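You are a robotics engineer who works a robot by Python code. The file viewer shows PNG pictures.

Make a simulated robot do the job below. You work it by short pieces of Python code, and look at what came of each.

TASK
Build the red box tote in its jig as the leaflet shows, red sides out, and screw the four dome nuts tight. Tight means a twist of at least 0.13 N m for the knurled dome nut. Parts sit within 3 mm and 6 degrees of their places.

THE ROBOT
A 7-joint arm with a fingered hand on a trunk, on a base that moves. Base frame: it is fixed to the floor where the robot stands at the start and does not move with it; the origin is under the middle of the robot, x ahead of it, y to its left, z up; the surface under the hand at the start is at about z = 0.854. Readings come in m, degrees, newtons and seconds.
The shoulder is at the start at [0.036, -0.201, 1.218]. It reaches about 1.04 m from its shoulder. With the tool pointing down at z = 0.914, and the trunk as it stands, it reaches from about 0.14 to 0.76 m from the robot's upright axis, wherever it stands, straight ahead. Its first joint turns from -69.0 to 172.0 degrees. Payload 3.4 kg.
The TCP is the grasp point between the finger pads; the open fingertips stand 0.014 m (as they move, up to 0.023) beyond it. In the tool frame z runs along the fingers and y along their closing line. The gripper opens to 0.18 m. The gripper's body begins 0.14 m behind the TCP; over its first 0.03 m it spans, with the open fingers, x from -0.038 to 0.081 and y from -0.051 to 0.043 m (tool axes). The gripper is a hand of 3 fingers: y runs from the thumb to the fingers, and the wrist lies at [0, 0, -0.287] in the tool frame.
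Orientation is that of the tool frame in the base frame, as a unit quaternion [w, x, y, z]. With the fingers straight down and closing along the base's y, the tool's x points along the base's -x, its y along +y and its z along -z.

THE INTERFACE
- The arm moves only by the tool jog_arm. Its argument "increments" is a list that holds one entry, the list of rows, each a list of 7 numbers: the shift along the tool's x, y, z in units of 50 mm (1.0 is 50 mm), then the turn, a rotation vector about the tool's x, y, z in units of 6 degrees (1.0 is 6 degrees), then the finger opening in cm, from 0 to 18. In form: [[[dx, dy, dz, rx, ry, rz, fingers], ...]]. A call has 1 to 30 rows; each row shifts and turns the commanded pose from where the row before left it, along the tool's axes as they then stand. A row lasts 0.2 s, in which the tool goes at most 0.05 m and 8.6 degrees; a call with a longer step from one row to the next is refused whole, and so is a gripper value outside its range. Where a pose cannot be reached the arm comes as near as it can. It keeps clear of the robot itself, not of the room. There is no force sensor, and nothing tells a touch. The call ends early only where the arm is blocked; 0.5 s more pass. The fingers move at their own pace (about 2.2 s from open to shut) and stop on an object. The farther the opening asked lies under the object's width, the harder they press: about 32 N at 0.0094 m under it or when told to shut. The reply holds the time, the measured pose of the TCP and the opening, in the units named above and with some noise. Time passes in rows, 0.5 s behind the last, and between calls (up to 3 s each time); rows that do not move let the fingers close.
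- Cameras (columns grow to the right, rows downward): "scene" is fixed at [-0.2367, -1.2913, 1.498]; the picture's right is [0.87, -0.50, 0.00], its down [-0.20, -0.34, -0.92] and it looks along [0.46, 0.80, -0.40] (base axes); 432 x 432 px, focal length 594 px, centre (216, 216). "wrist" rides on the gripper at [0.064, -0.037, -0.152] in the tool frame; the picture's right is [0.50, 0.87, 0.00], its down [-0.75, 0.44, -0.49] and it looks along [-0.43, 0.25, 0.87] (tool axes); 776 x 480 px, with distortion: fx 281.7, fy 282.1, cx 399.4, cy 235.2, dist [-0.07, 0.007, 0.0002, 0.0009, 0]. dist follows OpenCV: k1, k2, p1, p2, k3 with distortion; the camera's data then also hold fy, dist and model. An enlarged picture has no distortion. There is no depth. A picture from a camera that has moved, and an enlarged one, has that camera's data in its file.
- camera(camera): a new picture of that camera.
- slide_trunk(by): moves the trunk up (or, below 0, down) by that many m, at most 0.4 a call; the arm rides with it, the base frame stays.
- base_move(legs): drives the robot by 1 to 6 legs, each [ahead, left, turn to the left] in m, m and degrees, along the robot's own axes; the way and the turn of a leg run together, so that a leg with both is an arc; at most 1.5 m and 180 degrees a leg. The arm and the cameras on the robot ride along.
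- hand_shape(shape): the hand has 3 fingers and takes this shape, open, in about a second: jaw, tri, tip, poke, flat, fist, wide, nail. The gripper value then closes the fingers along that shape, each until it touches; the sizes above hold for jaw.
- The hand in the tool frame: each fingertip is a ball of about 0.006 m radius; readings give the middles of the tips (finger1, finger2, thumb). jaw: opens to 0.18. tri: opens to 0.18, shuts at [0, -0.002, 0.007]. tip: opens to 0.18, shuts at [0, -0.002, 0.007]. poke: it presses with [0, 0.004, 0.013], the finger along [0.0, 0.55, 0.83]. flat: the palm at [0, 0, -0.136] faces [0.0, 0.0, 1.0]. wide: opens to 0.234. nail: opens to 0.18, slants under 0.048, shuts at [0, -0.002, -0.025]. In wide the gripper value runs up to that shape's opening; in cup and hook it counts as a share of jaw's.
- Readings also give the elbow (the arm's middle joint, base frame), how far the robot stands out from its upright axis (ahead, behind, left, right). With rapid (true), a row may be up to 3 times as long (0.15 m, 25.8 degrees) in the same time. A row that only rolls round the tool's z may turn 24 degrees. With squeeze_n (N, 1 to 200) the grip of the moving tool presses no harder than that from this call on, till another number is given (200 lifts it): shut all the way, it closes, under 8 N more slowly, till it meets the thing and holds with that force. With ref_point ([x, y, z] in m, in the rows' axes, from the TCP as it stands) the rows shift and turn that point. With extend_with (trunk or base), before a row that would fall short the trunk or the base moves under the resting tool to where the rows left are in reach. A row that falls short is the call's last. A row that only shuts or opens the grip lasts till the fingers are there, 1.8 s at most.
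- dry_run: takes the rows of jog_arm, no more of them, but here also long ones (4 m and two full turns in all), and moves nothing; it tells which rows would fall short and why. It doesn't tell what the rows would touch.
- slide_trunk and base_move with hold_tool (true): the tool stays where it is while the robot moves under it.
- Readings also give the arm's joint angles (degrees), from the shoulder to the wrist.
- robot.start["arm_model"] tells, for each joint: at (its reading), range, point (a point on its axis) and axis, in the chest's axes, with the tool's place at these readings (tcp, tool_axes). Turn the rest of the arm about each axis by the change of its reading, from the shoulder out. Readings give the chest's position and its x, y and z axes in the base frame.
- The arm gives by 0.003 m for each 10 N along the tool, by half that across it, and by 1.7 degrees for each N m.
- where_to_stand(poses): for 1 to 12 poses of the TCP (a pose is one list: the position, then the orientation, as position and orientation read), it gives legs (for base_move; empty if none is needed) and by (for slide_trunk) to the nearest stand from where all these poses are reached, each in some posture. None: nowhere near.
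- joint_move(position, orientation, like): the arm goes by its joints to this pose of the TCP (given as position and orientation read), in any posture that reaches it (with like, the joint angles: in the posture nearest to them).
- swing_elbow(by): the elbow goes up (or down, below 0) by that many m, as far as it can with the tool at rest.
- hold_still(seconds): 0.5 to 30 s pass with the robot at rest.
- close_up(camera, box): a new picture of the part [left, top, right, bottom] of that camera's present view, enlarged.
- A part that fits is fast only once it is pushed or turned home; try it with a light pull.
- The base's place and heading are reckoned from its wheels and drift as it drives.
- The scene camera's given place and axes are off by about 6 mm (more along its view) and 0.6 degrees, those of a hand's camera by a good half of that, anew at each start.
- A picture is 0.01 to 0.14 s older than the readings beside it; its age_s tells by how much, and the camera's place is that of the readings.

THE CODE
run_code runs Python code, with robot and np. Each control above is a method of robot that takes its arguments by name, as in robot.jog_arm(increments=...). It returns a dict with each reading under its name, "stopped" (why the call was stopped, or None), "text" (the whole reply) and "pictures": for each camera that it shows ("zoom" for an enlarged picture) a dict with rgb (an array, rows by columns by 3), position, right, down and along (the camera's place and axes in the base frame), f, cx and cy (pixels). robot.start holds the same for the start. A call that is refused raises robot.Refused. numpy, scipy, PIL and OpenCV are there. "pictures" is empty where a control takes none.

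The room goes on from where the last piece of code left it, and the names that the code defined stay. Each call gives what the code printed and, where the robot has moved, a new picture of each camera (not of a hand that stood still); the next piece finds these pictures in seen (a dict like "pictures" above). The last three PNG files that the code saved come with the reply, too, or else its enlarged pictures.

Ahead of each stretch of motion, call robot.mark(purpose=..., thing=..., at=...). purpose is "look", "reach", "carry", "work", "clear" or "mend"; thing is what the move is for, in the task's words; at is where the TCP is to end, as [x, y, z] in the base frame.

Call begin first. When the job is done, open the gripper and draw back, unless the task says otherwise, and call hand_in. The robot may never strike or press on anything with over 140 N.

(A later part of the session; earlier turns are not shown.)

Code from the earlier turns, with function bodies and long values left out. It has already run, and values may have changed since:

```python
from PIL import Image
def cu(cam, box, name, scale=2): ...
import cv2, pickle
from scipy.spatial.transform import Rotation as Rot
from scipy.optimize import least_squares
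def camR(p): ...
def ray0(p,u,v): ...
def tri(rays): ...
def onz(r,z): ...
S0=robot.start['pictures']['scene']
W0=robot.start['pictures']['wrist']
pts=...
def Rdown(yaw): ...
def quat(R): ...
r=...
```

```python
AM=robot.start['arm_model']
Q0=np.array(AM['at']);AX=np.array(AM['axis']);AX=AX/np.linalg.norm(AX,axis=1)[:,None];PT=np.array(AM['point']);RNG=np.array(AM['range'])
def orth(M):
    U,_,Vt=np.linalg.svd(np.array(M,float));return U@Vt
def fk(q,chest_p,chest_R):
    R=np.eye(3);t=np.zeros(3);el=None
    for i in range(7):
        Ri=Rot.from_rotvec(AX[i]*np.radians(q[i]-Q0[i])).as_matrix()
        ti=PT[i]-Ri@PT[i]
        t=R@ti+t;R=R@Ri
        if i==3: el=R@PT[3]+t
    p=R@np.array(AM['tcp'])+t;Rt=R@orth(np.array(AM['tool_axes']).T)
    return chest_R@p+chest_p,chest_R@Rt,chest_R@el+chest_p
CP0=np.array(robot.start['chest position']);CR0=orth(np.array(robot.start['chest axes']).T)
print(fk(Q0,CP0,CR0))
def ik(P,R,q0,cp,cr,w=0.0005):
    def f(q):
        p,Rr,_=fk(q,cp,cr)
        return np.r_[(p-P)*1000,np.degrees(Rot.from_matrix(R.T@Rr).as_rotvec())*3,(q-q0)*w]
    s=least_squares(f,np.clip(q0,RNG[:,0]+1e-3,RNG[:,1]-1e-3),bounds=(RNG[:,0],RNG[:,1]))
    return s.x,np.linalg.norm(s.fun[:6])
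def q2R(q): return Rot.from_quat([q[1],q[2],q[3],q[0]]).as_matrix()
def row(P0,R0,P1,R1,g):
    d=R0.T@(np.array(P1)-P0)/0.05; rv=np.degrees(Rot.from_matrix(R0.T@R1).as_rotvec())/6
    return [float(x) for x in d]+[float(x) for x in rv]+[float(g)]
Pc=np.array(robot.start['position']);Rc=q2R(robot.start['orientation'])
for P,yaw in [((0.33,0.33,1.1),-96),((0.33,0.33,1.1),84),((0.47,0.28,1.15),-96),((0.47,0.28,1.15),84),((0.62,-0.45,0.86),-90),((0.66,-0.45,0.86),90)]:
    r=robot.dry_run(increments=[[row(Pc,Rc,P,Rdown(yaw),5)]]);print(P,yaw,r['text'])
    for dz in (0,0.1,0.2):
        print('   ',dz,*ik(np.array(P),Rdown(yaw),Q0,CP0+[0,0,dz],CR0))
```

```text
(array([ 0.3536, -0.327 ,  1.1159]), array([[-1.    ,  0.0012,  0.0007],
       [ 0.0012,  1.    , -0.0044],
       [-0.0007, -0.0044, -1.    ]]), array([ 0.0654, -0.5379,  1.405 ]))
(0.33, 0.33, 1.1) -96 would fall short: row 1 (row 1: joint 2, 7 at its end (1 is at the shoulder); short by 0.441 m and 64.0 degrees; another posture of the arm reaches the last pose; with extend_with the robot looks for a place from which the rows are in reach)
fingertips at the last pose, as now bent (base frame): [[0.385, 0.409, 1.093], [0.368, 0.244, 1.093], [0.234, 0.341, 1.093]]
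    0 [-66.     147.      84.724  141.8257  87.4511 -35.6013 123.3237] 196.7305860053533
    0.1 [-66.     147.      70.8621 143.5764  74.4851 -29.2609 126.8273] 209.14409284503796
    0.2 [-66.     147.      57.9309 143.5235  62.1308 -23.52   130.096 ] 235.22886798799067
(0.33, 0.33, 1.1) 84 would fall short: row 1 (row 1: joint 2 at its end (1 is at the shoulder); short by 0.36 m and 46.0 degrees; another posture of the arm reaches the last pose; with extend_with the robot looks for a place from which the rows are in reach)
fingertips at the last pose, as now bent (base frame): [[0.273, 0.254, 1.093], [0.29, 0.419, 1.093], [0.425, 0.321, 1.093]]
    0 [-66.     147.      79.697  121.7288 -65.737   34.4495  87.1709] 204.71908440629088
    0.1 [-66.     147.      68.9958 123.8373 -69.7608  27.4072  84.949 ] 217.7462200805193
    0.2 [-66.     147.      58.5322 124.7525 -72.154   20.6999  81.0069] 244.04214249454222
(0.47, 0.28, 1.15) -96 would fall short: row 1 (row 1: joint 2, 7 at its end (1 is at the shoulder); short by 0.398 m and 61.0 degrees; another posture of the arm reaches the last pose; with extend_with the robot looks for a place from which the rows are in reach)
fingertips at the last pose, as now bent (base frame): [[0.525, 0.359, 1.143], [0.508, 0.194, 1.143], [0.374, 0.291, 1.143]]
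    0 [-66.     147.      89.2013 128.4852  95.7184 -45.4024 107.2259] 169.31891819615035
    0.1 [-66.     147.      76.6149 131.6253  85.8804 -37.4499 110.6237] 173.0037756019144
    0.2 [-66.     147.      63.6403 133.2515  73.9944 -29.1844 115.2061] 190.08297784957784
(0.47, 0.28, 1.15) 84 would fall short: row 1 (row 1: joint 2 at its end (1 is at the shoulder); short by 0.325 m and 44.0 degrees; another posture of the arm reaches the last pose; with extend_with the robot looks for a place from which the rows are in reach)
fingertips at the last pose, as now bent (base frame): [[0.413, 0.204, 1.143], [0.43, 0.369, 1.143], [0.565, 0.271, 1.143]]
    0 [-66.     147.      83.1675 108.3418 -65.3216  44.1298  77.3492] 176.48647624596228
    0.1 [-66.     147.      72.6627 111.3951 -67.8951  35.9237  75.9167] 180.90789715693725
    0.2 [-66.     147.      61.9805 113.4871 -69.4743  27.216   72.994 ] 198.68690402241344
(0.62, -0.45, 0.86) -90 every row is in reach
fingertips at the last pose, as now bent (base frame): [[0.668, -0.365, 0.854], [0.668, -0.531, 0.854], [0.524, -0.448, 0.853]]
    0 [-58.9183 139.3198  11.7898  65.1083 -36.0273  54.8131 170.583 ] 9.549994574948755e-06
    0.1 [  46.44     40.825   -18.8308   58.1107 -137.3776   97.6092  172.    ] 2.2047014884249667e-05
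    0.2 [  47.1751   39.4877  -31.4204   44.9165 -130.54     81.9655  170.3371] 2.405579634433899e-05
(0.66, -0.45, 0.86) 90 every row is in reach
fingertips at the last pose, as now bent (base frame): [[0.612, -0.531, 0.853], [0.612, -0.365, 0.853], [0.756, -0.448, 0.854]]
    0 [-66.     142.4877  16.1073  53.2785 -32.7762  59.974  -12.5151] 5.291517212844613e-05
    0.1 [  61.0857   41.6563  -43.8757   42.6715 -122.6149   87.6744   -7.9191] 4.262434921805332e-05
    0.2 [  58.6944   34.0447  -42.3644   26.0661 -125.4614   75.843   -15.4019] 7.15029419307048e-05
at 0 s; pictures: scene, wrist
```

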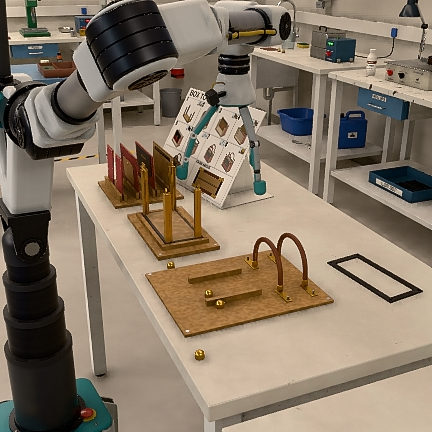

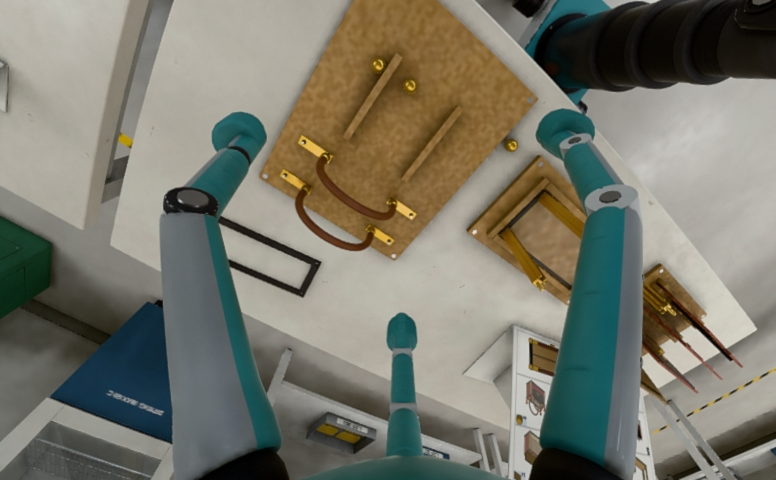

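```python
def chest_for(bx,by,turn,dz):
    Rz=Rot.from_euler('z',turn,degrees=True).as_matrix()
    return Rz@CP0+[bx,by,dz],Rz@CR0
MID=RNG.mean(1);HALF=(RNG[:,1]-RNG[:,0])/2
def best_ik(P,R,cp,cr,seeds):
    best=None
    for q0 in seeds:
        def f(q):
            p,Rr,_=fk(q,cp,cr)
            m=np.minimum(q-RNG[:,0],RNG[:,1]-q)
            return np.r_[(p-P)*1000,np.degrees(Rot.from_matrix(R.T@Rr).as_rotvec())*3,np.maximum(0,35-m)*0.01,(q[1]-40)*0.0005]
        s=least_squares(f,q0,bounds=(RNG[:,0],RNG[:,1]),max_nfev=60)
        m=np.minimum(s.x-RNG[:,0],RNG[:,1]-s.x).min();e=np.linalg.norm(s.fun[:6])
        if best is None or (m-e*10)>best[1]-best[2]*10: best=(s.x,m,e)
    return best
T={'side2 lo':((0.33,0.33,0.97),83.5),'side2 hi':((0.33,0.33,1.13),83.5),'div hi':((0.48,0.27,1.15),83.5),'jigL hi':((0.37,0.07,1.15),-6.5),'jigR hi':((0.36,-0.1,1.15),173.5),'jigB':((0.40,-0.02,1.15),263.5),'frame':((0.66,-0.45,0.86),90),'nutD':((0.17,-0.53,0.86),120),'nutA':((0.28,-0.185,0.86),120),'stud':((0.33,-0.1,1.02),120)}
import time
for (bx,by,turn,dz) in [(0,0,25,0.12),(0,0,35,0.12),(0,0.08,25,0.12),(0,0.05,30,0.2)]:
    cp,cr=chest_for(bx,by,turn,dz);print(bx,by,turn,dz)
    for k,(P,yaw) in T.items():
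        q,m,e=best_ik(np.array(P),Rdown(yaw),cp,cr,[np.array([90,30,-80,80,-100,90,np.clip(130-yaw,-160,160)])])
        print('  ',k,np.round(q),round(m),round(e,2),fk(q,cp,cr)[2])
```

```text
0 0 25 0.12
   side2 lo [ 90.   3. -98.  84. -92.  81. 113.] 26 0.0 [0.4621 0.0031 1.3127]
   side2 hi [ 112.    3. -102.   85.  -70.   81.  110.] 26 0.0 [ 0.4455 -0.0053  1.4601]
   div hi [ 109.   17. -100.   78.  -74.   89.   91.] 26 0.01 [ 0.4812 -0.0871  1.4375]
   jigL hi [ 153.   28. -147.  123.  -47.   55.  172.] 0 9.45 [ 0.3658 -0.2326  1.6266]
   jigR hi [ 134.   76. -115.  137.  -73.   93.    1.] 7 0.0 [ 0.3636 -0.4558  1.4087]
   jigB [ 128.   60. -114.  127.  -72.   86.  -86.] 17 0.0 [ 0.4201 -0.3761  1.455 ]
   frame [ 69.  83. -96.  60. -77.  63.  -1.] 51 0.0 [ 0.3406 -0.4799  1.3037]
   nutD [  45.  131. -133.  114.  -54.    8.  -68.] 14 0.0 [ 0.09  -0.519  1.496]
   nutA [  64.   89. -105.  143. -128.   66.   58.] 1 0.0 [ 0.3077 -0.5017  1.3119]
   stud [ 124.   74. -130.  144.  -94.   77.   63.] 0 0.47 [ 0.382  -0.4434  1.3885]
0 0 35 0.12
   side2 lo [ 90.  15. -98.  91. -93.  81. 119.] 34 0.0 [0.4933 0.0179 1.3147]
   side2 hi [ 110.   15. -100.   92.  -73.   84.  116.] 31 0.01 [0.482  0.0081 1.446 ]
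   div hi [ 115.   29. -109.   86.  -70.   84.   95.] 31 0.01 [ 0.5051 -0.0855  1.462 ]
   jigL hi [ 152.   45. -147.  124.  -53.   66.  172.] 0 33.79 [ 0.433  -0.2591  1.5679]
   jigR hi [ 45.  92. -22. 142. -73. 101.   4.] 2 0.0 [ 0.3815 -0.4481  1.361 ]
   jigB [ 132.   73. -115.  132.  -74.   92.  -82.] 12 0.0 [ 0.4455 -0.3734  1.4149]
   frame [ 57.  96. -96.  64. -66.  55.  -4.] 51 0.0 [ 0.3596 -0.4648  1.3402]
   nutD [  59.  145. -144.  110.  -60.   15.  -69.] 2 0.01 [ 0.0613 -0.4919  1.4858]
   nutA [ 106.  115. -145.  144. -129.   71.   43.] 0 4.4 [ 0.2366 -0.5148  1.281 ]
   stud [ 130.   92. -135.  144.  -92.   88.   58.] 0 16.96 [ 0.3825 -0.4478  1.3267]
0 0.08 25 0.12
   side2 lo [ 91.  14. -99. 100. -94.  80. 118.] 35 0.0 [0.4881 0.0159 1.318 ]
   side2 hi [111.  15. -99. 100. -74.  83. 115.] 32 0.0 [0.4741 0.0051 1.4519]
   div hi [ 111.   29. -101.   91.  -74.   88.   92.] 27 0.01 [ 0.4883 -0.0869  1.4437]
   jigL hi [ 155.   47. -147.  129.  -58.   66.  172.] 0 14.36 [ 0.3706 -0.2636  1.5703]
   jigR hi [ 62.  97. -41. 139. -74.  99. -14.] 5 0.0 [ 0.271  -0.4396  1.3728]
   jigB [ 132.   76. -115.  131.  -75.   94.  -95.] 13 0.0 [ 0.3663 -0.3741  1.4064]
   frame [  67.   83. -100.   47.  -67.   63.  -16.] 45 0.0 [ 0.3407 -0.3993  1.2991]
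   nutD [  65.  139. -133.   99.  -63.   29.  -70.] 8 0.01 [ 0.0035 -0.4393  1.4503]
   nutA [  62.  105. -107.  139. -125.   55.   39.] 5 0.0 [ 0.2162 -0.4592  1.3681]
   stud [ 15. 109. -29. 144. -90.  66.  42.] 0 5.55 [ 0.277  -0.419   1.4545]
0 0.05 30 0.2
   side2 lo [  79.   15.  -98.   94. -104.   80.  117.] 35 0.0 [0.4851 0.0159 1.3264]
   side2 hi [ 102.   16. -100.   99.  -83.   81.  118.] 34 0.0 [0.4931 0.0169 1.4696]
   div hi [ 102.   31. -100.   92.  -82.   84.   96.] 31 0.01 [ 0.5131 -0.084   1.4678]
   jigL hi [ 141.   51. -147.  127.  -65.   61.  172.] 0 34.81 [ 0.4409 -0.2595  1.5907]
   jigR hi [ 59. 100. -55. 144. -85.  86.  -9.] 0 0.0 [ 0.3004 -0.4511  1.4585]
   jigB [ 117.   78. -112.  135.  -86.   87.  -88.] 9 0.0 [ 0.405  -0.3765  1.4508]
   frame [  55.   81. -105.   46.  -52.   50.  -18.] 42 0.0 [ 0.3749 -0.3993  1.3579]
   nutD [  -3.  101. -110.   94. -105.  -27.   13.] 37 0.0 [ 0.3169 -0.4422  1.4607]
   nutA [  54.   92. -112.  133. -140.   49.   61.] 11 0.0 [ 0.3293 -0.437   1.3981]
   stud [ -13.  103.  -16.  144. -109.   61.   59.] 0 1.53 [ 0.3635 -0.4072  1.4863]
at 0 s; pictures: none, as the robot has not moved
```

```python
TA={'side1 lo':((0.33,0.24,0.97),83.5),'side2 hi':((0.33,0.33,1.13),83.5),'div hi':((0.48,0.27,1.15),83.5),'jigL hi':((0.37,0.07,1.15),-6.5),'jigL lo':((0.37,0.07,0.99),-6.5),'jigR hi':((0.36,-0.1,1.15),173.5),'jigR lo':((0.36,-0.1,.99),173.5),'jigB':((0.40,-0.02,1.15),263.5),'jigF':((0.33,-0.01,1.1),83.5),'jigF lo':((0.33,-0.01,.99),83.5)}
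for (bx,by,turn,dz) in [(-0.03,0.2,0,0.15),(-0.05,0.25,0,0.15)]:
    cp,cr=chest_for(bx,by,turn,dz);print(bx,by,turn,dz)
    for k,(P,yaw) in TA.items():
        q,m,e=best_ik(np.array(P),Rdown(yaw),cp,cr,[np.array([90,30,-80,80,-100,90,np.clip(130-yaw,-160,160)])])
        print('  ',k,np.round(q),round(m),round(e,2),fk(q,cp,cr)[2])
TB={'frame':((0.66,-0.45,0.86),90),'nutD':((0.17,-0.53,0.86),120),'nutA':((0.28,-0.185,0.86),120),'nutB':((0.29,-0.35,0.86),120),'handle':((0.47,-0.36,0.94),83),'stud':((0.33,-0.1,1.02),120),'stud2':((0.42,0.07,1.02),120),'hand hi':((0.33,-0.01,1.13),83)}
for (bx,by,turn,dz) in [(0,0,0,0.1),(-0.04,0.0,0,0.15)]:
    cp,cr=chest_for(bx,by,turn,dz);print(bx,by,turn,dz)
    for k,(P,yaw) in TB.items():
        q,m,e=best_ik(np.array(P),Rdown(yaw),cp,cr,[np.array([60,60,-80,80,-100,70,np.clip(130-yaw,-160,160)])])
        print('  ',k,np.round(q),round(m),round(e,2),fk(q,cp,cr)[2])
```

```text
-0.03 0.2 0 0.15
   side1 lo [  87.   21. -101.  111. -100.   80.   98.] 33 0.0 [ 0.373  -0.1082  1.323 ]
   side2 hi [109.   8. -99. 102. -76.  80.  99.] 31 0.0 [ 0.3776 -0.0201  1.4683]
   div hi [ 109.   15. -102.   84.  -74.   84.   73.] 31 0.01 [ 0.3727 -0.0694  1.4649]
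   jigL hi [ 122.   47. -115.  119.  -74.   79.  162.] 10 0.01 [ 0.2576 -0.2638  1.4963]
   jigL lo [  80.   49.  -89.  118. -102.   86.  165.] 7 0.0 [ 0.273  -0.2722  1.308 ]
   jigR hi [ 124.   75. -115.  119.  -80.   91.  -41.] 24 0.0 [ 0.1213 -0.3649  1.4244]
   jigR lo [ 82.  75. -92. 118. -99.  80. -40.] 26 0.0 [ 0.1306 -0.3652  1.3433]
   jigB [ 121.   60. -114.  114.  -77.   85. -122.] 30 0.0 [ 0.205  -0.318   1.4614]
   jigF [ 113.   65. -110.  128.  -84.   83.   68.] 16 0.01 [ 0.1891 -0.3357  1.4246]
   jigF lo [  88.   64. -100.  126. -100.   80.   69.] 18 0.0 [ 0.1983 -0.3344  1.3466]
-0.05 0.25 0 0.15
   side1 lo [  87.   29. -100.  113. -100.   80.   91.] 31 0.0 [ 0.3339 -0.1104  1.3251]
   side2 hi [ 110.   15. -101.  106.  -76.   80.   94.] 35 0.0 [ 0.3504 -0.0223  1.4712]
   div hi [ 109.   21. -102.   85.  -75.   85.   68.] 30 0.01 [ 0.3439 -0.0591  1.4616]
   jigL hi [ 122.   54. -114.  116.  -76.   82.  154.] 18 0.0 [ 0.2093 -0.2465  1.476 ]
   jigL lo [  82.   56.  -91.  115. -100.   83.  156.] 16 0.0 [ 0.2225 -0.2519  1.3229]
   jigR hi [ 124.   78. -115.  113.  -82.   93.  -50.] 22 0.0 [ 0.0819 -0.3222  1.4123]
   jigR lo [ 82.  79. -92. 112. -97.  79. -50.] 32 0.0 [ 0.0898 -0.322   1.348 ]
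   jigB [ 121.   64. -115.  110.  -78.   87. -131.] 28 0.0 [ 0.1613 -0.2851  1.4486]
   jigF [ 116.   71. -113.  123.  -85.   85.   57.] 21 0.0 [ 0.1314 -0.3049  1.4173]
   jigF lo [ 86.  71. -97. 121. -99.  80.  58.] 23 0.0 [ 0.1399 -0.3039  1.3467]
0 0 0 0.1
   frame [  71.   45.  -72.   41. -101.   80.   -5.] 35 0.0 [ 0.3102 -0.4522  1.2179]
   nutD [ 45. 116. -92. 115. -91.  40. -31.] 29 0.0 [-0.0579 -0.5619  1.4198]
   nutA [  68.   63.  -95.  133. -117.   79.   44.] 11 0.0 [ 0.2206 -0.5276  1.2299]
   nutB [  70.   89.  -97.  125. -109.   66.   10.] 19 0.0 [ 0.0691 -0.5851  1.3003]
   handle [ 81.  72. -88. 101. -96.  81.  36.] 34 0.0 [ 0.1793 -0.5577  1.2881]
   stud [ 99.  46. -99. 130. -90.  84.  54.] 14 0.01 [ 0.3248 -0.4546  1.3463]
   stud2 [ 97.  17. -97. 101. -87.  84.  53.] 31 0.01 [ 0.4111 -0.2848  1.3441]
   hand hi [117.  30. -99. 121. -71.  82.  96.] 23 0.01 [ 0.3574 -0.3641  1.4551]
-0.04 0.0 0 0.15
   frame [  71.   25.  -19.    5. -152.   75.  -25.] 3 0.21 [ 0.3333 -0.3568  1.2671]
   nutD [ 41. 105. -89. 108. -93.  39. -26.] 36 0.0 [-0.0485 -0.5805  1.4247]
   nutA [  61.   59.  -91.  123. -120.   76.   38.] 21 0.0 [ 0.1866 -0.5144  1.2502]
   nutB [  61.   81.  -91.  115. -110.   63.    9.] 29 0.0 [ 0.0729 -0.5758  1.3188]
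   handle [  67.   65.  -77.   91. -101.   80.   32.] 35 0.0 [ 0.1681 -0.538   1.2946]
   stud [  94.   45. -101.  122.  -95.   81.   48.] 22 0.0 [ 0.2903 -0.4497  1.3659]
   stud2 [ 92.  17. -98.  93. -91.  82.  47.] 33 0.0 [ 0.3727 -0.2801  1.3575]
   hand hi [ 109.   30. -100.  117.  -79.   82.   92.] 27 0.01 [ 0.3331 -0.3646  1.4583]
at 0 s; pictures: none, as the robot has not moved
```

```python
from PIL import ImageDraw
import scipy.ndimage as ndi
VIEWS={}   # id -> dict(cam,pos,R,epoch)
OBS=[]     # (view id, name, x, y, sigma) in normalised camera coordinates
EPOCH=0
CUR={'scene':'S'}
VIEWS['S']=dict(cam='scene',pos=np.array(S0['position']),R=camR(S0),epoch=0)
def newview(vid):
    p=robot.camera(camera='wrist')['pictures']['wrist']
    VIEWS[vid]=dict(cam='wrist',pos=np.array(p['position']),R=camR(p),epoch=EPOCH,rgb=p['rgb']);CUR['wrist']=vid
    return p
newview('w0')
KW=np.array([[W0['f'],0,W0['cx']],[0,W0['fy'],W0['cy']],[0,0,1]]);DW=np.array(W0['dist'])
def n2pix(cam,x,y):
    if cam=='scene': return S0['cx']+S0['f']*x,S0['cy']+S0['f']*y
    r2=x*x+y*y;k=1+DW[0]*r2+DW[1]*r2*r2
    xd=x*k+2*DW[2]*x*y+DW[3]*(r2+2*x*x);yd=y*k+DW[2]*(r2+2*y*y)+2*DW[3]*x*y
    return KW[0,0]*xd+KW[0,2],KW[1,1]*yd+KW[1,2]
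def pix2n(cam,u,v):
    if cam=='scene': return (u-S0['cx'])/S0['f'],(v-S0['cy'])/S0['f']
    return tuple(cv2.undistortPointsIter(np.array([[[u,v]]],float),KW,DW,None,None,(3,50,1e-9))[0,0])
def zoom(cam,u,v,k=6):
    W,H=(432,432) if cam=='scene' else (776,480)
    w,h=W/k/2,H/k/2
    uu=min(max(u,w),W-w);vv=min(max(v,h),H-h)
    p=dict(robot.close_up(camera=cam,box=[int(round(uu-w)),int(round(vv-h)),int(round(uu+w)),int(round(vv+h))])['pictures']['zoom'])
    p['vid']=CUR[cam];p['cam']=cam
    return p
def zpix(p,x,y): return p['cx']+p['f']*x,p['cy']+p['f']*y
def zn(p,u,v): return (u-p['cx'])/p['f'],(v-p['cy'])/p['f']
def crop(rgb,u,v,h,s):
    M=np.array([[s,0,h*s-u*s],[0,s,h*s-v*s]],float)
    return cv2.warpAffine(rgb,M,(int(2*h*s),int(2*h*s)),flags=cv2.INTER_CUBIC)
def montage(tiles,name,cols=4):
    h=max(t.shape[0] for t in tiles);w=max(t.shape[1] for t in tiles);rows=(len(tiles)+cols-1)//cols
    M=np.zeros((rows*h,min(cols,len(tiles))*w,3),np.uint8)
    for i,t in enumerate(tiles): M[i//cols*h:i//cols*h+t.shape[0],i%cols*w:i%cols*w+t.shape[1]]=t
    Image.fromarray(M).save(name)
def label(t,s):
    t=np.ascontiguousarray(t);cv2.putText(t,s,(3,14),0,0.45,(0,255,255),1,cv2.LINE_AA);return t
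def screw(p,u,v,rad):
    rgb=p['rgb'].astype(float);H,W=rgb.shape[:2]
    sat=ndi.gaussian_filter(rgb[...,2],0.7)/(ndi.gaussian_filter(rgb[...,0],0.7)+1)
    thr=0.62 if p['cam']=='scene' else 0.72
    lab,n=ndi.label(sat>thr);best=None
    for i,sl in enumerate(ndi.find_objects(lab)):
        m=lab[sl]==i+1;a=m.sum()
        if a<25 or a>9000: continue
        yy,xx=np.nonzero(m);cu_,cv_=xx.mean()+sl[1].start,yy.mean()+sl[0].start
        d=np.hypot(cu_-u,cv_-v)
        if d<rad and (best is None or d<best[0]): best=(d,i+1)
    if best is None: return None
    m=ndi.binary_fill_holes(lab==best[1]);b=rgb[...,2]
    core=ndi.binary_erosion(m,iterations=2)
    if core.sum()<3: core=m
    ring=ndi.binary_dilation(m,iterations=4)&~ndi.binary_dilation(m,iterations=2)
    hi,lo=np.median(b[core]),np.median(b[ring])
    w=np.clip((b-lo)/(hi-lo)*2-0.5,0,1)*ndi.binary_dilation(m,iterations=2);w[core]=1
    yy,xx=np.mgrid[:H,:W]
    return (w*xx).sum()/w.sum(),(w*yy).sum()/w.sum(),w.sum()
def addobs(p,name,u,v,sig=0.5):
    x,y=zn(p,u,v)
    OBS[:]=[o for o in OBS if not(o[0]==p['vid'] and o[1]==name)]
    OBS.append((p['vid'],name,x,y,sig/p['f']))
def getscrews(cam,d,rad=25):
    tiles=[]
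    for name,(u,v) in d.items():
        p=zoom(cam,u,v);uz,vz=zpix(p,*pix2n(cam,u,v));s=screw(p,uz,vz,rad)
        if s: addobs(p,name,s[0],s[1]);uz,vz=s[:2]
        t=crop(p['rgb'],uz,vz,40,2.5)
        if s: cv2.drawMarker(t,(100,100),(255,0,0),0,12,1)
        tiles.append(label(t,name+('' if s else ' X')))
    return tiles
t=getscrews('scene',{'tFL':(150,274),'tFR':(187,332),'tBR':(328,300),'jFR':(160.5,254),'jFL':(131,217),'jBL':(180,207),'jBR':(215,244),'rFR':(117.5,204.5),'rFL':(101,181.5),'rBR':(180,195)})
t+=getscrews('wrist',{'tFL':(531,100),'tBL':(394,256),'tBR':(265,176),'jFR':(541,165),'jBR':(474,232),'jBL':(565,296),'rFR':(661,270),'rFL':(704,313)})
montage(t,'a1.png',5)
```

```text
at 0 s; pictures: a1.png
```

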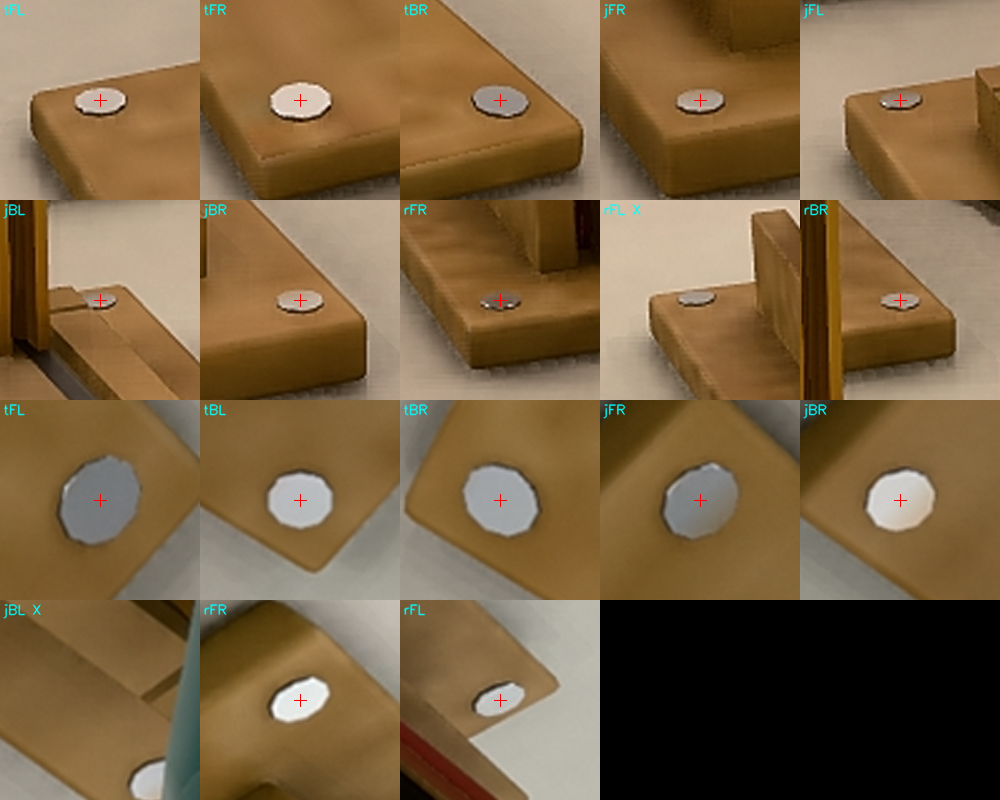

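```python
OBS[:]=[o for o in OBS if not(o[0]=='S' and o[1]=='jBL')]
p=zoom('scene',101,181.5);uz,vz=zpix(p,*pix2n('scene',101,181.5));addobs(p,'rFL',uz-1.6,vz-0.8,0.8)
TILES={}
def tiles(items,fname='a1.png',cols=4,h=40,s=3,gain=1.0,k=6):
    # items: list of (name,cam,(u,v) in the plain picture)
    T=[];info=[]
    for name,cam,(u,v) in items:
        p=zoom(cam,u,v,k);uz,vz=zpix(p,*pix2n(cam,u,v))
        t=crop(p['rgb'],uz,vz,h,s)
        if gain!=1: t=(255*(t/255.)**(1/gain)).astype(np.uint8)
        c=int(h*s)
        for a,b in (((c,0),(c,8)),((c,2*c-9),(c,2*c-1)),((0,c),(8,c)),((2*c-9,c),(2*c-1,c))): cv2.line(t,a,b,(0,255,255),1)
        t[c,c]=(0,255,255);t[c-1:c+2,c]=(0,255,255);t[c,c-1:c+2]=(0,255,255)
        t[0,:]=0;t[:,0]=0
        T.append(label(t,name+' '+p['vid']));info.append((name,p,uz,vz))
    montage(T,fname,cols);TILES[fname]=(info,cols,h,s)
def tile_uv(fname,X,Y):
    info,cols,h,s=TILES[fname];w=int(2*h*s);i=int(Y//w)*cols+int(X//w)
    name,p,uz,vz=info[i]
    return name,p,uz+(X%w-h*s)/s,vz+(Y%w-h*s)/s
def pick(fname,X,Y,name=None,sig=0.7):
    n,p,u,v=tile_uv(fname,X,Y);addobs(p,name or n,u,v,sig);return name or n
tiles([('sFL','scene',(142.7,166)),('sBL','scene',(172.3,162.2)),('sFR','scene',(166,189.5)),('sBR','scene',(198.5,185)),
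       ('fFL','scene',(331,262.5)),('fBL','scene',(357.7,254.7)),('fBR','scene',(418.5,290)),('fFR','scene',(390.6,299.5)),
       ('p1L','scene',(248,257.3)),('p2L','scene',(270.8,253)),('p1R','scene',(288.3,296.5)),('p2R','scene',(313.5,291))],'a1.png',gain=1.5)
tiles([('sBR','wrist',(540,289)),('sFL','wrist',(676,313)),('fFL','wrist',(317,263)),('fBL','wrist',(302,293)),('p1L','wrist',(411,215)),('p2L','wrist',(389,241)),('p1R','wrist',(303,141)),('p2R','wrist',(284,175)),('nA','wrist',(511,145)),('nB','wrist',(410,86)),('nC','wrist',(378,65))],'a2.png',gain=1.5,h=60,s=2)
```

```text
at 0 s; pictures: a1.png, a2.png
```

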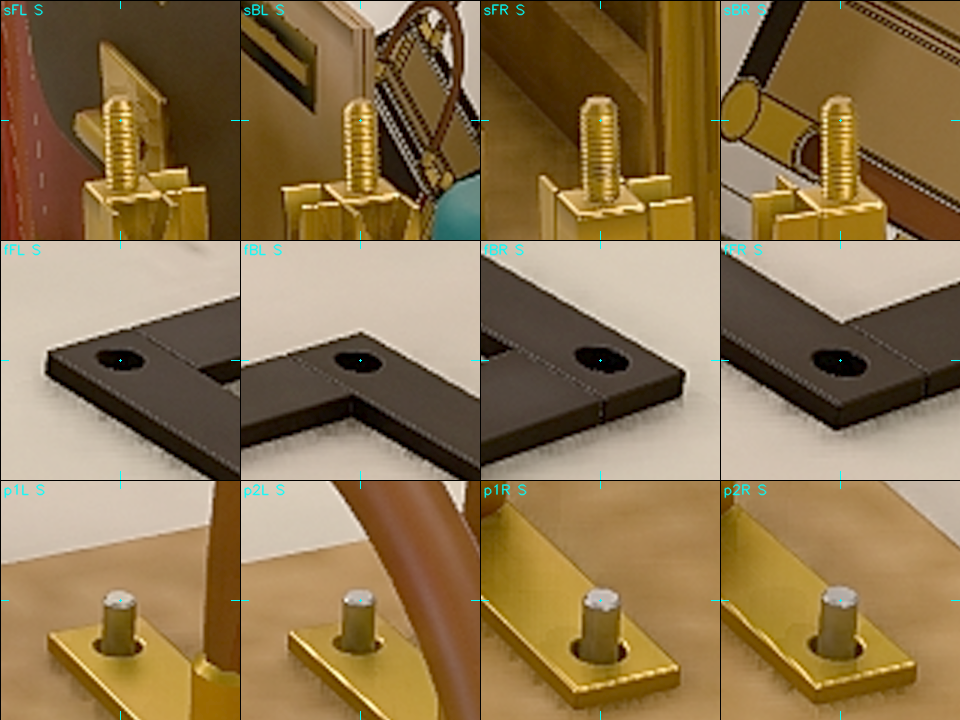

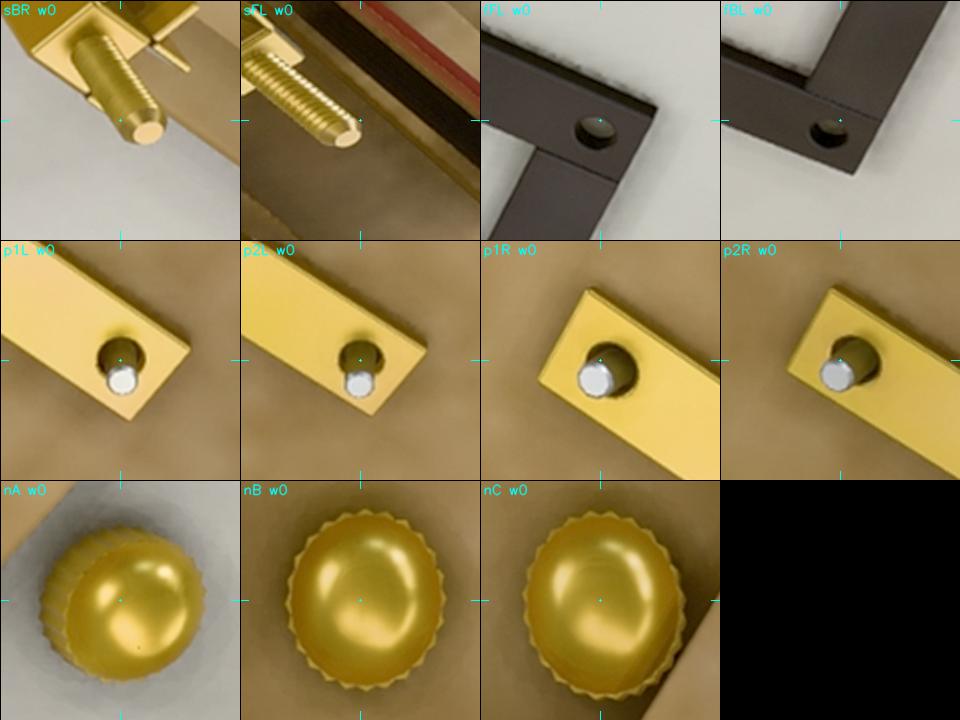

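```python
for xy in [(120,99),(359,100),(598,99),(838,99),(120.5,359.5),(359,362),(602,360),(839.5,362.5),(119.5,597),(358.5,596.5),(602,596),(839,593.5)]: pick('a1.png',*xy)
for xy in [(149,132.5),(347,137),(595,132.5),(828.5,133),(122,380),(359,384),(595,380),(836.5,376)]: pick('a2.png',*xy)
CAL=dict(he=np.zeros(6),sc=np.zeros(6),ep={},vw={},pts={})
SAMEZ=[['tFL','tFR','tBL','tBR'],['jFL','jFR','jBL','jBR'],['rFL','rFR','rBL','rBR'],['sFL','sFR','sBL','sBR'],['fFL','fFR','fBL','fBR'],['p1L','p1R','p2L','p2R']]
RECT=[['tFL','tFR','tBR','tBL'],['jFL','jFR','jBR','jBL'],['rFL','rFR','rBR','rBL'],['sFL','sFR','sBR','sBL'],['fFL','fFR','fBR','fBL'],['p1L','p1R','p2R','p2L']]
def rv(v): return cv2.Rodrigues(np.asarray(v,float))[0]
def epT(ep,C=None):
    C=C or CAL
    e=C['ep'].get(ep,np.zeros(3));return rv([0,0,e[2]]),np.array([e[0],e[1],0])
def vpose(vid,C=None):
    # camera pose in the world frame (= base frame of the start)
    C=C or CAL;V=VIEWS[vid];d=C['sc'] if V['cam']=='scene' else C['he']
    pos=V['pos']+V['R']@d[:3];R=V['R']@rv(d[3:])
    if vid in C['vw']:
        n=C['vw'][vid];pos=pos+n[:3];R=rv(n[3:])@R
    if V['cam']=='wrist':
        Re,te=epT(V['epoch'],C);pos=Re@pos+te;R=Re@R
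    return pos,R
def vray(vid,x,y):
    pos,R=vpose(vid);d=R@[x,y,1.];return pos,d/np.linalg.norm(d)
def vproj(vid,X):
    pos,R=vpose(vid);c=(np.asarray(X)-pos)@R;return c[...,0]/c[...,2],c[...,1]/c[...,2]
def ppix(cam,X): return n2pix(cam,*vproj(CUR[cam],X))
SIGV=(0.0003,np.radians(0.04))
def BA(verbose=True):
    names=sorted({o[1] for o in OBS}); vids=sorted({o[0] for o in OBS if o[0]!='S'});eps=sorted({VIEWS[v]['epoch'] for v in vids}-{0})
    for n in names:
        if n not in CAL['pts']:
            rs=[vray(o[0],o[2],o[3]) for o in OBS if o[1]==n]
            if len(rs)>1: CAL['pts'][n]=tri(rs)[0]
    for n in names:
        if n not in CAL['pts']:
            g=[CAL['pts'][m][2] for G in SAMEZ if n in G for m in G if m in CAL['pts']]
            if g: o=[o for o in OBS if o[1]==n][0];CAL['pts'][n]=onz(vray(o[0],o[2],o[3]),np.mean(g))
    names=[n for n in names if n in CAL['pts']]
    def unpack(x):
        C=dict(he=x[:6],sc=x[6:12],ep={},vw={},pts={});i=12
        for e in eps: C['ep'][e]=x[i:i+3];i+=3
        for v in vids: C['vw'][v]=x[i:i+6];i+=6
        for n in names: C['pts'][n]=x[i:i+3];i+=3
        return C
    x0=np.concatenate([CAL['he'],CAL['sc']]+[CAL['ep'].get(e,np.zeros(3)) for e in eps]+[CAL['vw'].get(v,np.zeros(6)) for v in vids]+[CAL['pts'][n] for n in names])
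    ob=[o for o in OBS if o[1] in names]
    oxy=np.array([[o[2],o[3]] for o in ob]);osg=np.array([o[4] for o in ob])[:,None]
    def f(x):
        C=unpack(x);ps={v:vpose(v,C) for v in vids+['S']}
        c=np.array([(C['pts'][o[1]]-ps[o[0]][0])@ps[o[0]][1] for o in ob])
        r=[((c[:,:2]/c[:,2:]-oxy)/osg).ravel()]
        r+=[C['he'][:3]/0.003,C['he'][3:]/np.radians(0.35),C['sc'][:3]/0.007,C['sc'][3:]/np.radians(0.6)]
        for e in eps: r.append(C['ep'][e]/[0.02,0.02,0.03])
        for v in vids: r+=[C['vw'][v][:3]/SIGV[0],C['vw'][v][3:]/SIGV[1]]
        for G in SAMEZ:
            z=np.array([C['pts'][n][2] for n in G if n in names])
            if len(z)>1: r.append((z-z.mean())/0.0001)
        for G in RECT:
            for i in range(4):
                a,b,c_=G[i-1],G[i],G[(i+1)%4]
                if a in names and b in names and c_ in names:
                    u=C['pts'][a]-C['pts'][b];w=C['pts'][c_]-C['pts'][b]
                    r.append([u@w/max(np.linalg.norm(u),np.linalg.norm(w))/0.0001])
        return np.concatenate(r)
    s=least_squares(f,x0,x_scale=1e-3,loss='soft_l1',f_scale=2.0,max_nfev=40)
    C=unpack(s.x)
    for k in ('he','sc'): CAL[k]=C[k]
    for k in ('ep','vw','pts'): CAL[k].update(C[k])
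    sd=np.sqrt(np.diag(np.linalg.pinv(s.jac.T@s.jac)));D=unpack(sd)
    if verbose:
        r=s.fun[:2*len(ob)].reshape(-1,2);print('rms',np.sqrt((r**2).mean()).round(2),'big',[(o[0],o[1],np.round(e,1).tolist()) for o,e in zip(ob,r) if np.abs(e).max()>2.5])
        sc=np.r_[[1000]*3,[57.3]*3]
        print('he',C['he']*sc,'sd',D['he']*sc);print('sc',C['sc']*sc,'sd',D['sc']*sc)
        for e in eps: print('ep',e,C['ep'][e]*[1000,1000,57.3])
        if verbose>1:
            for v in vids: print(v,(C['vw'][v]*sc).round(2))
            for n in names: print(n,C['pts'][n],(D['pts'][n]*1000).round(1))
BA(2)
PTS=CAL['pts']
for G in RECT:
    g=[n for n in G if n in PTS];print([(g[i-1],g[i],round(1000*np.linalg.norm(PTS[g[i]]-PTS[g[i-1]]),1),round(np.degrees(np.arctan2(*(PTS[g[i]]-PTS[g[i-1]])[1::-1])),1)) for i in range(len(g))])
```

```text
rms 0.18 big []
he [ 0.4352  0.1329 -0.4997  0.2422  0.0401  0.206 ] sd [2.9002 2.8822 2.8761 0.0797 0.1368 0.2231]
sc [ 2.4321  2.7752  0.5541  0.3088 -0.0309 -0.2357] sd [4.8633 3.1951 6.9045 0.0495 0.2322 0.1068]
w0 [-0.  0.  0.  0.  0. -0.]
fBL [ 0.7004 -0.3535  0.8501] [4.5 3.7 4.3]
fBR [ 0.6993 -0.5455  0.8501] [4.5 3.6 4.3]
fFL [ 0.6184 -0.353   0.8501] [4.1 3.5 4.3]
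fFR [ 0.6174 -0.545   0.8501] [4.1 3.3 4.3]
jBR [ 0.4218 -0.1503  0.859 ] [3.6 3.9 4.2]
jFL [0.3122 0.1263 0.8591] [4.  5.4 4.2]
jFR [ 0.2807 -0.1332  0.8591] [3.3 3.9 4.2]
p1L [ 0.4478 -0.2573  0.8643] [3.5 3.5 4.2]
p1R [ 0.4246 -0.4477  0.8643] [3.2 3.  4.2]
p2L [ 0.5074 -0.2645  0.8643] [3.7 3.6 4.2]
p2R [ 0.4841 -0.455   0.8643] [3.4 3.1 4.2]
rBR [0.4996 0.1982 0.8568] [4.7 6.  4.3]
rFL [0.3346 0.4318 0.8568] [5.1 7.5 4.3]
rFR [0.3089 0.2215 0.8568] [4.3 6.  4.3]
sBL [0.4191 0.0783 1.0095] [4.1 5.2 3.5]
sBR [ 0.3961 -0.1118  1.0095] [3.6 4.1 3.5]
sFL [0.3379 0.0881 1.0095] [4.  5.2 3.5]
sFR [ 0.3148 -0.1019  1.0095] [3.4 4.1 3.5]
tBL [ 0.5314 -0.2422  0.8551] [3.8 3.7 4.2]
tBR [ 0.5021 -0.4824  0.8551] [3.5 3.1 4.2]
tFL [ 0.2217 -0.2044  0.8551] [3.1 3.6 4.2]
tFR [ 0.1924 -0.4446  0.8551] [2.8 2.9 4.2]
[('tBL', 'tFL', np.float64(312.0), np.float64(173.1)), ('tFL', 'tFR', np.float64(242.0), np.float64(-97.0)), ('tFR', 'tBR', np.float64(312.0), np.float64(-7.0)), ('tBR', 'tBL', np.float64(242.0), np.float64(83.0))]
[('jBR', 'jFL', np.float64(297.5), np.float64(111.6)), ('jFL', 'jFR', np.float64(261.4), np.float64(-96.9)), ('jFR', 'jBR', np.float64(142.1), np.float64(-6.9))]
[('rBR', 'rFL', np.float64(285.9), np.float64(125.2)), ('rFL', 'rFR', np.float64(211.8), np.float64(-97.0)), ('rFR', 'rBR', np.float64(192.1), np.float64(-7.0))]
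[('sBL', 'sFL', np.float64(81.8), np.float64(173.1)), ('sFL', 'sFR', np.float64(191.5), np.float64(-96.9)), ('sFR', 'sBR', np.float64(81.8), np.float64(-6.9)), ('sBR', 'sBL', np.float64(191.5), np.float64(83.1))]
[('fBL', 'fFL', np.float64(82.0), np.float64(179.7)), ('fFL', 'fFR', np.float64(192.0), np.float64(-90.3)), ('fFR', 'fBR', np.float64(82.0), np.float64(-0.3)), ('fBR', 'fBL', np.float64(192.0), np.float64(89.7))]
[('p2L', 'p1L', np.float64(60.0), np.float64(173.0)), ('p1L', 'p1R', np.float64(191.8), np.float64(-97.0)), ('p1R', 'p2R', np.float64(60.0), np.float64(-7.0)), ('p2R', 'p2L', np.float64(191.8), np.float64(83.0))]
at 0 s; pictures: none, as the robot has not moved
```

```python
ST={}
def rep(r):
    ST['last']=r
    print({k:r[k] for k in ['clock','position','orientation','finger_gap','joint angles','robot x, y, heading','stopped']},'tips',r['fingertips'],'chest',r['chest position'])
    if r['stopped']: print(r['text'])
robot.mark(purpose='reach',thing='first side panel',at=[0.33,0.27,0.98])
r=robot.base_move(legs=[[-0.05,0.25,0]]);rep(r);print(r['text'])
EPOCH=1
newview('w1')
```

```text
{'clock': 2.0, 'position': [0.3088, -0.0907, 1.1095], 'orientation': [-0.001, 0.0, 1.0, 0.004], 'finger_gap': 0.1801, 'joint angles': [3.8, 117.1, 11.5, 117.6, -60.4, 87.6, 119.7], 'robot x, y, heading': [-0.0504, 0.248, -0.2], 'stopped': None} tips [[0.083, 0.0481, 0.0072], [-0.0832, 0.0483, 0.0072], [0.0002, -0.0961, 0.0068]] chest [-0.0308, 0.2392, 1.2187]
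clock: 2.0
position: [0.3088, -0.0907, 1.1095]
orientation: [-0.001, 0.0, 1.0, 0.004]
finger_gap: 0.1801
shape: jaw
fingertips: [[0.083, 0.0481, 0.0072], [-0.0832, 0.0483, 0.0072], [0.0002, -0.0961, 0.0068]]
joint angles: [3.8, 117.1, 11.5, 117.6, -60.4, 87.6, 119.7]
elbow: [0.0157, -0.2951, 1.3982]
trunk travel left (down, up): [-0.325, 0.217]
robot x, y, heading: [-0.0504, 0.248, -0.2]
stands out: [0.449, 0.271, 0.263, 0.634]
chest position: [-0.0308, 0.2392, 1.2187]
chest axes: [[0.9985, -0.0004, -0.0539], [0.0007, 1.0, 0.0061], [0.0539, -0.0062, 0.9985]]
at 2 s; pictures: scene, wrist
```

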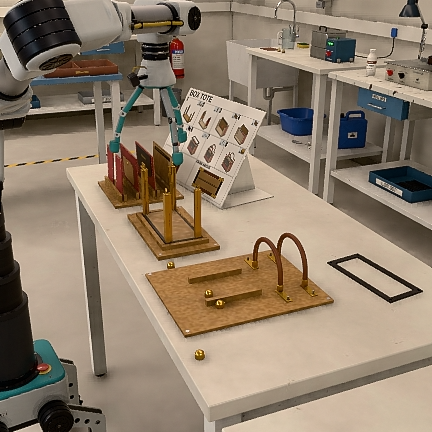

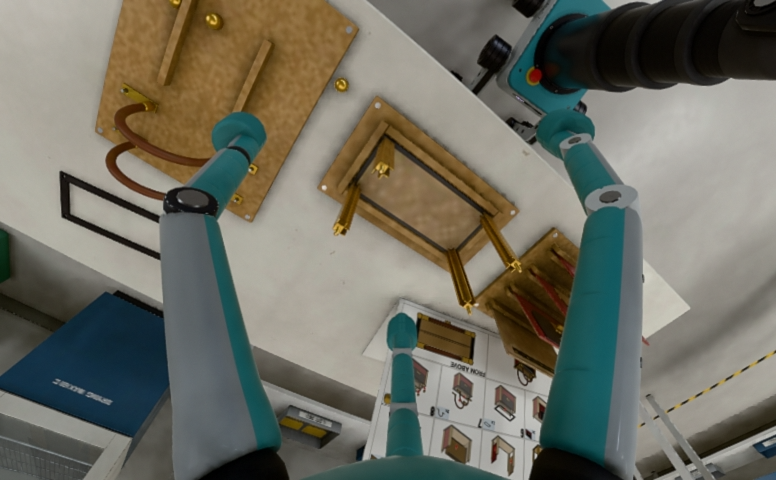

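```python
print(VIEWS['w1']['pos'],VIEWS['w1']['R'].T.ravel())
p=newview('w1');print(VIEWS['w1']['pos'],VIEWS['w1']['R'].T.ravel(),p['age_s'])
z1=cu('scene',[180,88,252,160],'a1.png')
def visible(cam,X,m=8):
    pos,R=vpose(CUR[cam]);c=(X-pos)@R
    if c[2]<=0 or np.hypot(*c[:2])/c[2]>2.0: return False
    u,v=ppix(cam,X);W,H=(432,432) if cam=='scene' else (776,480)
    return m<u<W-m and m<v<H-m
def autoscrews(names,rad=30,fname='a2.png'):
    d={n:ppix('wrist',PTS[n]) for n in names if visible('wrist',PTS[n])}
    montage(getscrews('wrist',d,rad),fname,5)
PTS['jBL']=PTS['jFL']+PTS['jBR']-PTS['jFR']
autoscrews(['tFL','tBL','tBR','jFR','jBR','jFL','jBL','rFR','rBR'],40)
def wt(names,cam='wrist'): return [(n,cam,ppix(cam,PTS[n])) for n in names if visible(cam,PTS[n])]
tiles(wt(['sFR','sBR','sFL','sBL']),'a3.png',cols=2,h=100,s=2,gain=1.3)
```

```text
[ 0.2434 -0.1294  1.2617] [-0.4975  0.8674  0.0078  0.7557  0.429   0.4948  0.4259  0.2521 -0.869 ]
[ 0.2434 -0.1294  1.2617] [-0.4975  0.8674  0.0078  0.7557  0.429   0.4948  0.4259  0.2521 -0.869 ] 0.03
a1.png (432, 432, 3) {'f': 3560.7, 'cx': 216.0, 'cy': 768.0}
at 2 s; pictures: a1.png, a2.png, a3.png
```

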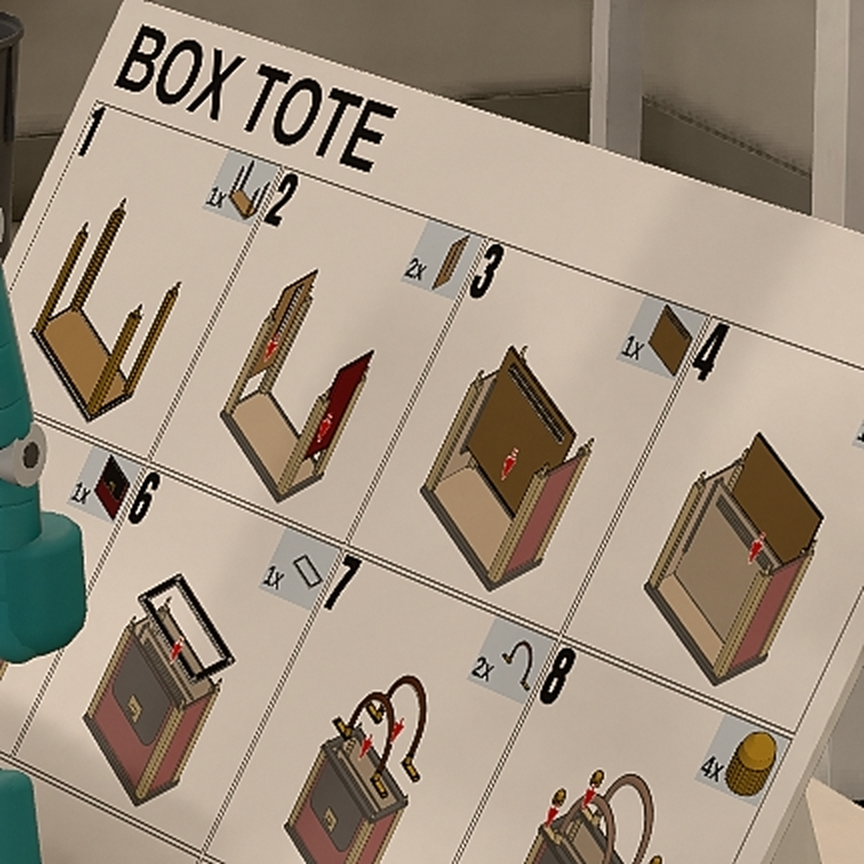

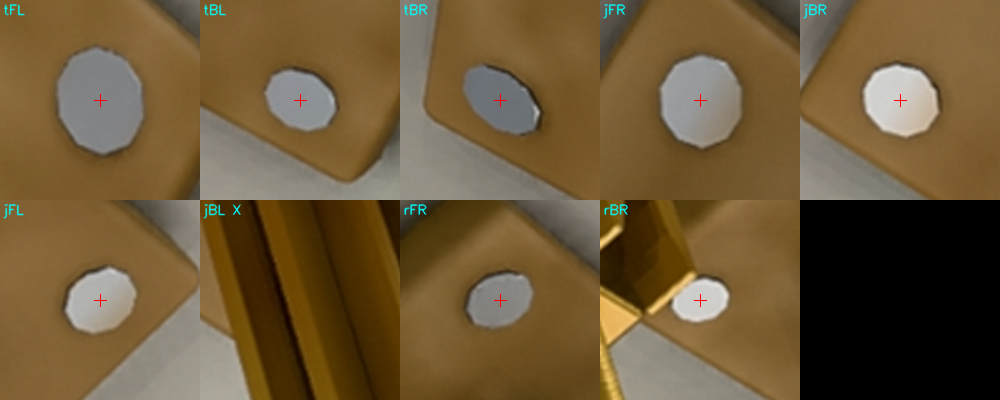

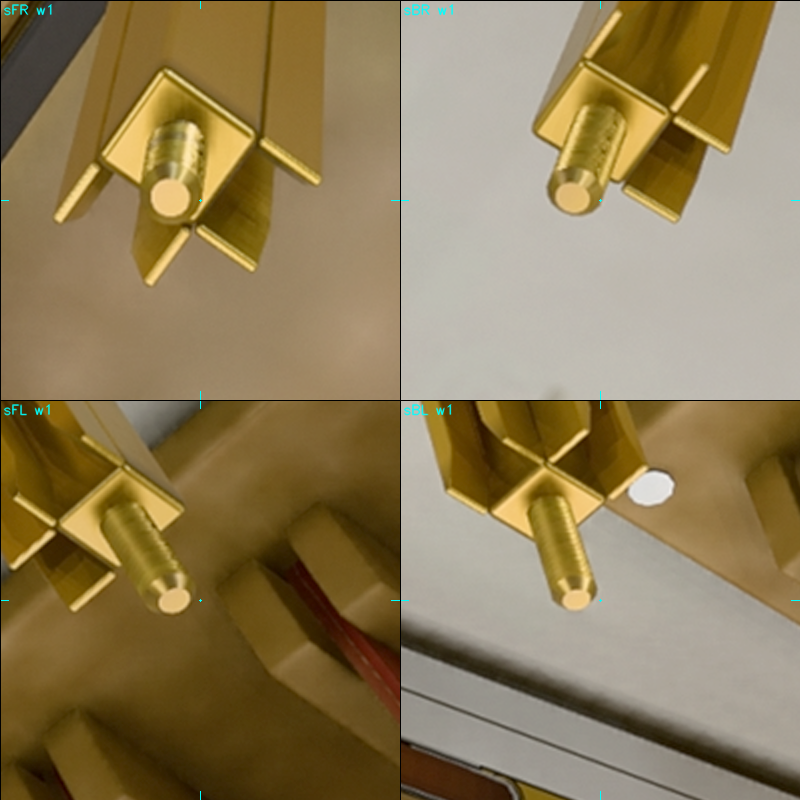

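```python
for xy in [(170,196),(572.5,197),(174,600.5),(576,599.5)]: pick('a3.png',*xy)
OBS[:]=[o for o in OBS if not(o[0]=='w1' and o[1]=='rBR')]
BA(2)
def jigframe():
    global JC,JR,JYAW,ZS
    S=np.array([PTS[n] for n in('sFL','sFR','sBL','sBR')]);JC=S.mean(0);ZS=JC[2];JC=np.array([JC[0],JC[1],0])
    y=(S[0]-S[1]+S[2]-S[3]);JYAW=np.degrees(np.arctan2(y[1],y[0]))-90;JR=rv([0,0,np.radians(JYAW)])
jigframe();print(JC,JYAW,ZS)
def J(X): return (np.asarray(X)-JC)@JR*1000      # world -> jig mm
def Jw(x,y,z): return JR@np.array([x,y,z])/1000+JC
def tray_(fname,X,Y):
    n,p,u,v=tile_uv(fname,X,Y);return vray(p['vid'],*zn(p,u,v))
for dz in (0.0135,0.015):
  print(dz)
  for xy in [(165,68),(257,137),(101,160),(320,182),(256,268),(149,284),(59,221)]: print(J(onz(tray_('a3.png',*xy),ZS-dz)).round(1),end=' ')
  print()
  for xy in [(587,62),(533,131),(669,112),(617,12),(705,66),(728,151),(678,219)]: print(J(onz(tray_('a3.png',*xy),ZS-dz)).round(1),end=' ')
  print()
```

```text
rms 0.25 big []
he [ 0.5675  0.2868 -0.5376  0.265   0.0504  0.1966] sd [2.904  2.886  2.8801 0.0633 0.13   0.22  ]
sc [ 2.1613  3.4918  0.5138  0.3301 -0.0296 -0.2359] sd [4.8368 3.1659 6.8817 0.0396 0.2308 0.1047]
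ep 1 [-1.4185  1.8927  0.0431]
w0 [-0.    0.   -0.24  0.    0.01 -0.  ]
w1 [-0.    0.    0.25 -0.   -0.    0.  ]
fBL [ 0.7003 -0.3533  0.8498] [4.5 3.7 4.2]
fBR [ 0.6992 -0.5453  0.8498] [4.5 3.6 4.2]
fFL [ 0.6183 -0.3528  0.8498] [4.1 3.5 4.2]
fFR [ 0.6172 -0.5449  0.8498] [4.  3.3 4.2]
jBR [ 0.4216 -0.1501  0.8588] [3.6 3.9 4.2]
jFL [0.3122 0.127  0.8588] [4.  5.3 4.2]
jFR [ 0.2806 -0.133   0.8588] [3.3 3.9 4.2]
p1L [ 0.4477 -0.2571  0.864 ] [3.5 3.5 4.2]
p1R [ 0.4245 -0.4475  0.864 ] [3.2 3.  4.2]
p2L [ 0.5072 -0.2643  0.864 ] [3.7 3.6 4.2]
p2R [ 0.484  -0.4548  0.864 ] [3.4 3.1 4.2]
rBR [0.4991 0.1978 0.857 ] [4.7 5.9 4.2]
rFL [0.3342 0.4312 0.857 ] [5.1 7.3 4.2]
rFR [0.3086 0.221  0.857 ] [4.3 5.9 4.2]
sBL [0.4191 0.0788 1.0092] [4.1 5.1 3.5]
sBR [ 0.3959 -0.1116  1.0092] [3.6 4.1 3.5]
sFL [0.3378 0.0887 1.0092] [3.9 5.1 3.5]
sFR [ 0.3145 -0.1017  1.0092] [3.4 4.1 3.5]
tBL [ 0.5313 -0.2419  0.8547] [3.8 3.7 4.2]
tBR [ 0.502  -0.4822  0.8548] [3.5 3.1 4.2]
tFL [ 0.2215 -0.2042  0.8548] [3.1 3.6 4.2]
tFR [ 0.1922 -0.4445  0.8548] [2.8 2.9 4.2]
[ 0.3668 -0.0115  0.    ] -6.956419037936399 1.0092145800116317
0.0135
[ -45.7 -100.4  995.7] [-45.5 -91.3 995.7] [ -36.5 -100.4  995.7] [-45.6 -85.  995.7] [-36.6 -85.  995.7] [-30.2 -91.3 995.7] [ -30.2 -100.3  995.7] 
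[  36.2 -100.1  995.7] [  45.2 -100.5  995.7] [ 36.2 -91.5 995.7] [  30.2 -100.5  995.7] [ 30.2 -91.3 995.7] [ 36.4 -85.1 995.7] [ 45.3 -85.  995.7] 
0.015
[ -45.3 -100.3  994.2] [-45.2 -91.1 994.2] [ -36.  -100.2  994.2] [-45.2 -84.7 994.2] [-36.2 -84.7 994.2] [-29.8 -91.1 994.2] [ -29.8 -100.1  994.2] 
[ 37.  -99.9 994.2] [  46.1 -100.3  994.2] [ 37.  -91.3 994.2] [  31.  -100.3  994.2] [ 31.  -91.1 994.2] [ 37.3 -84.8 994.2] [ 46.2 -84.8 994.2]
at 2 s; pictures: none, as the robot has not moved
```

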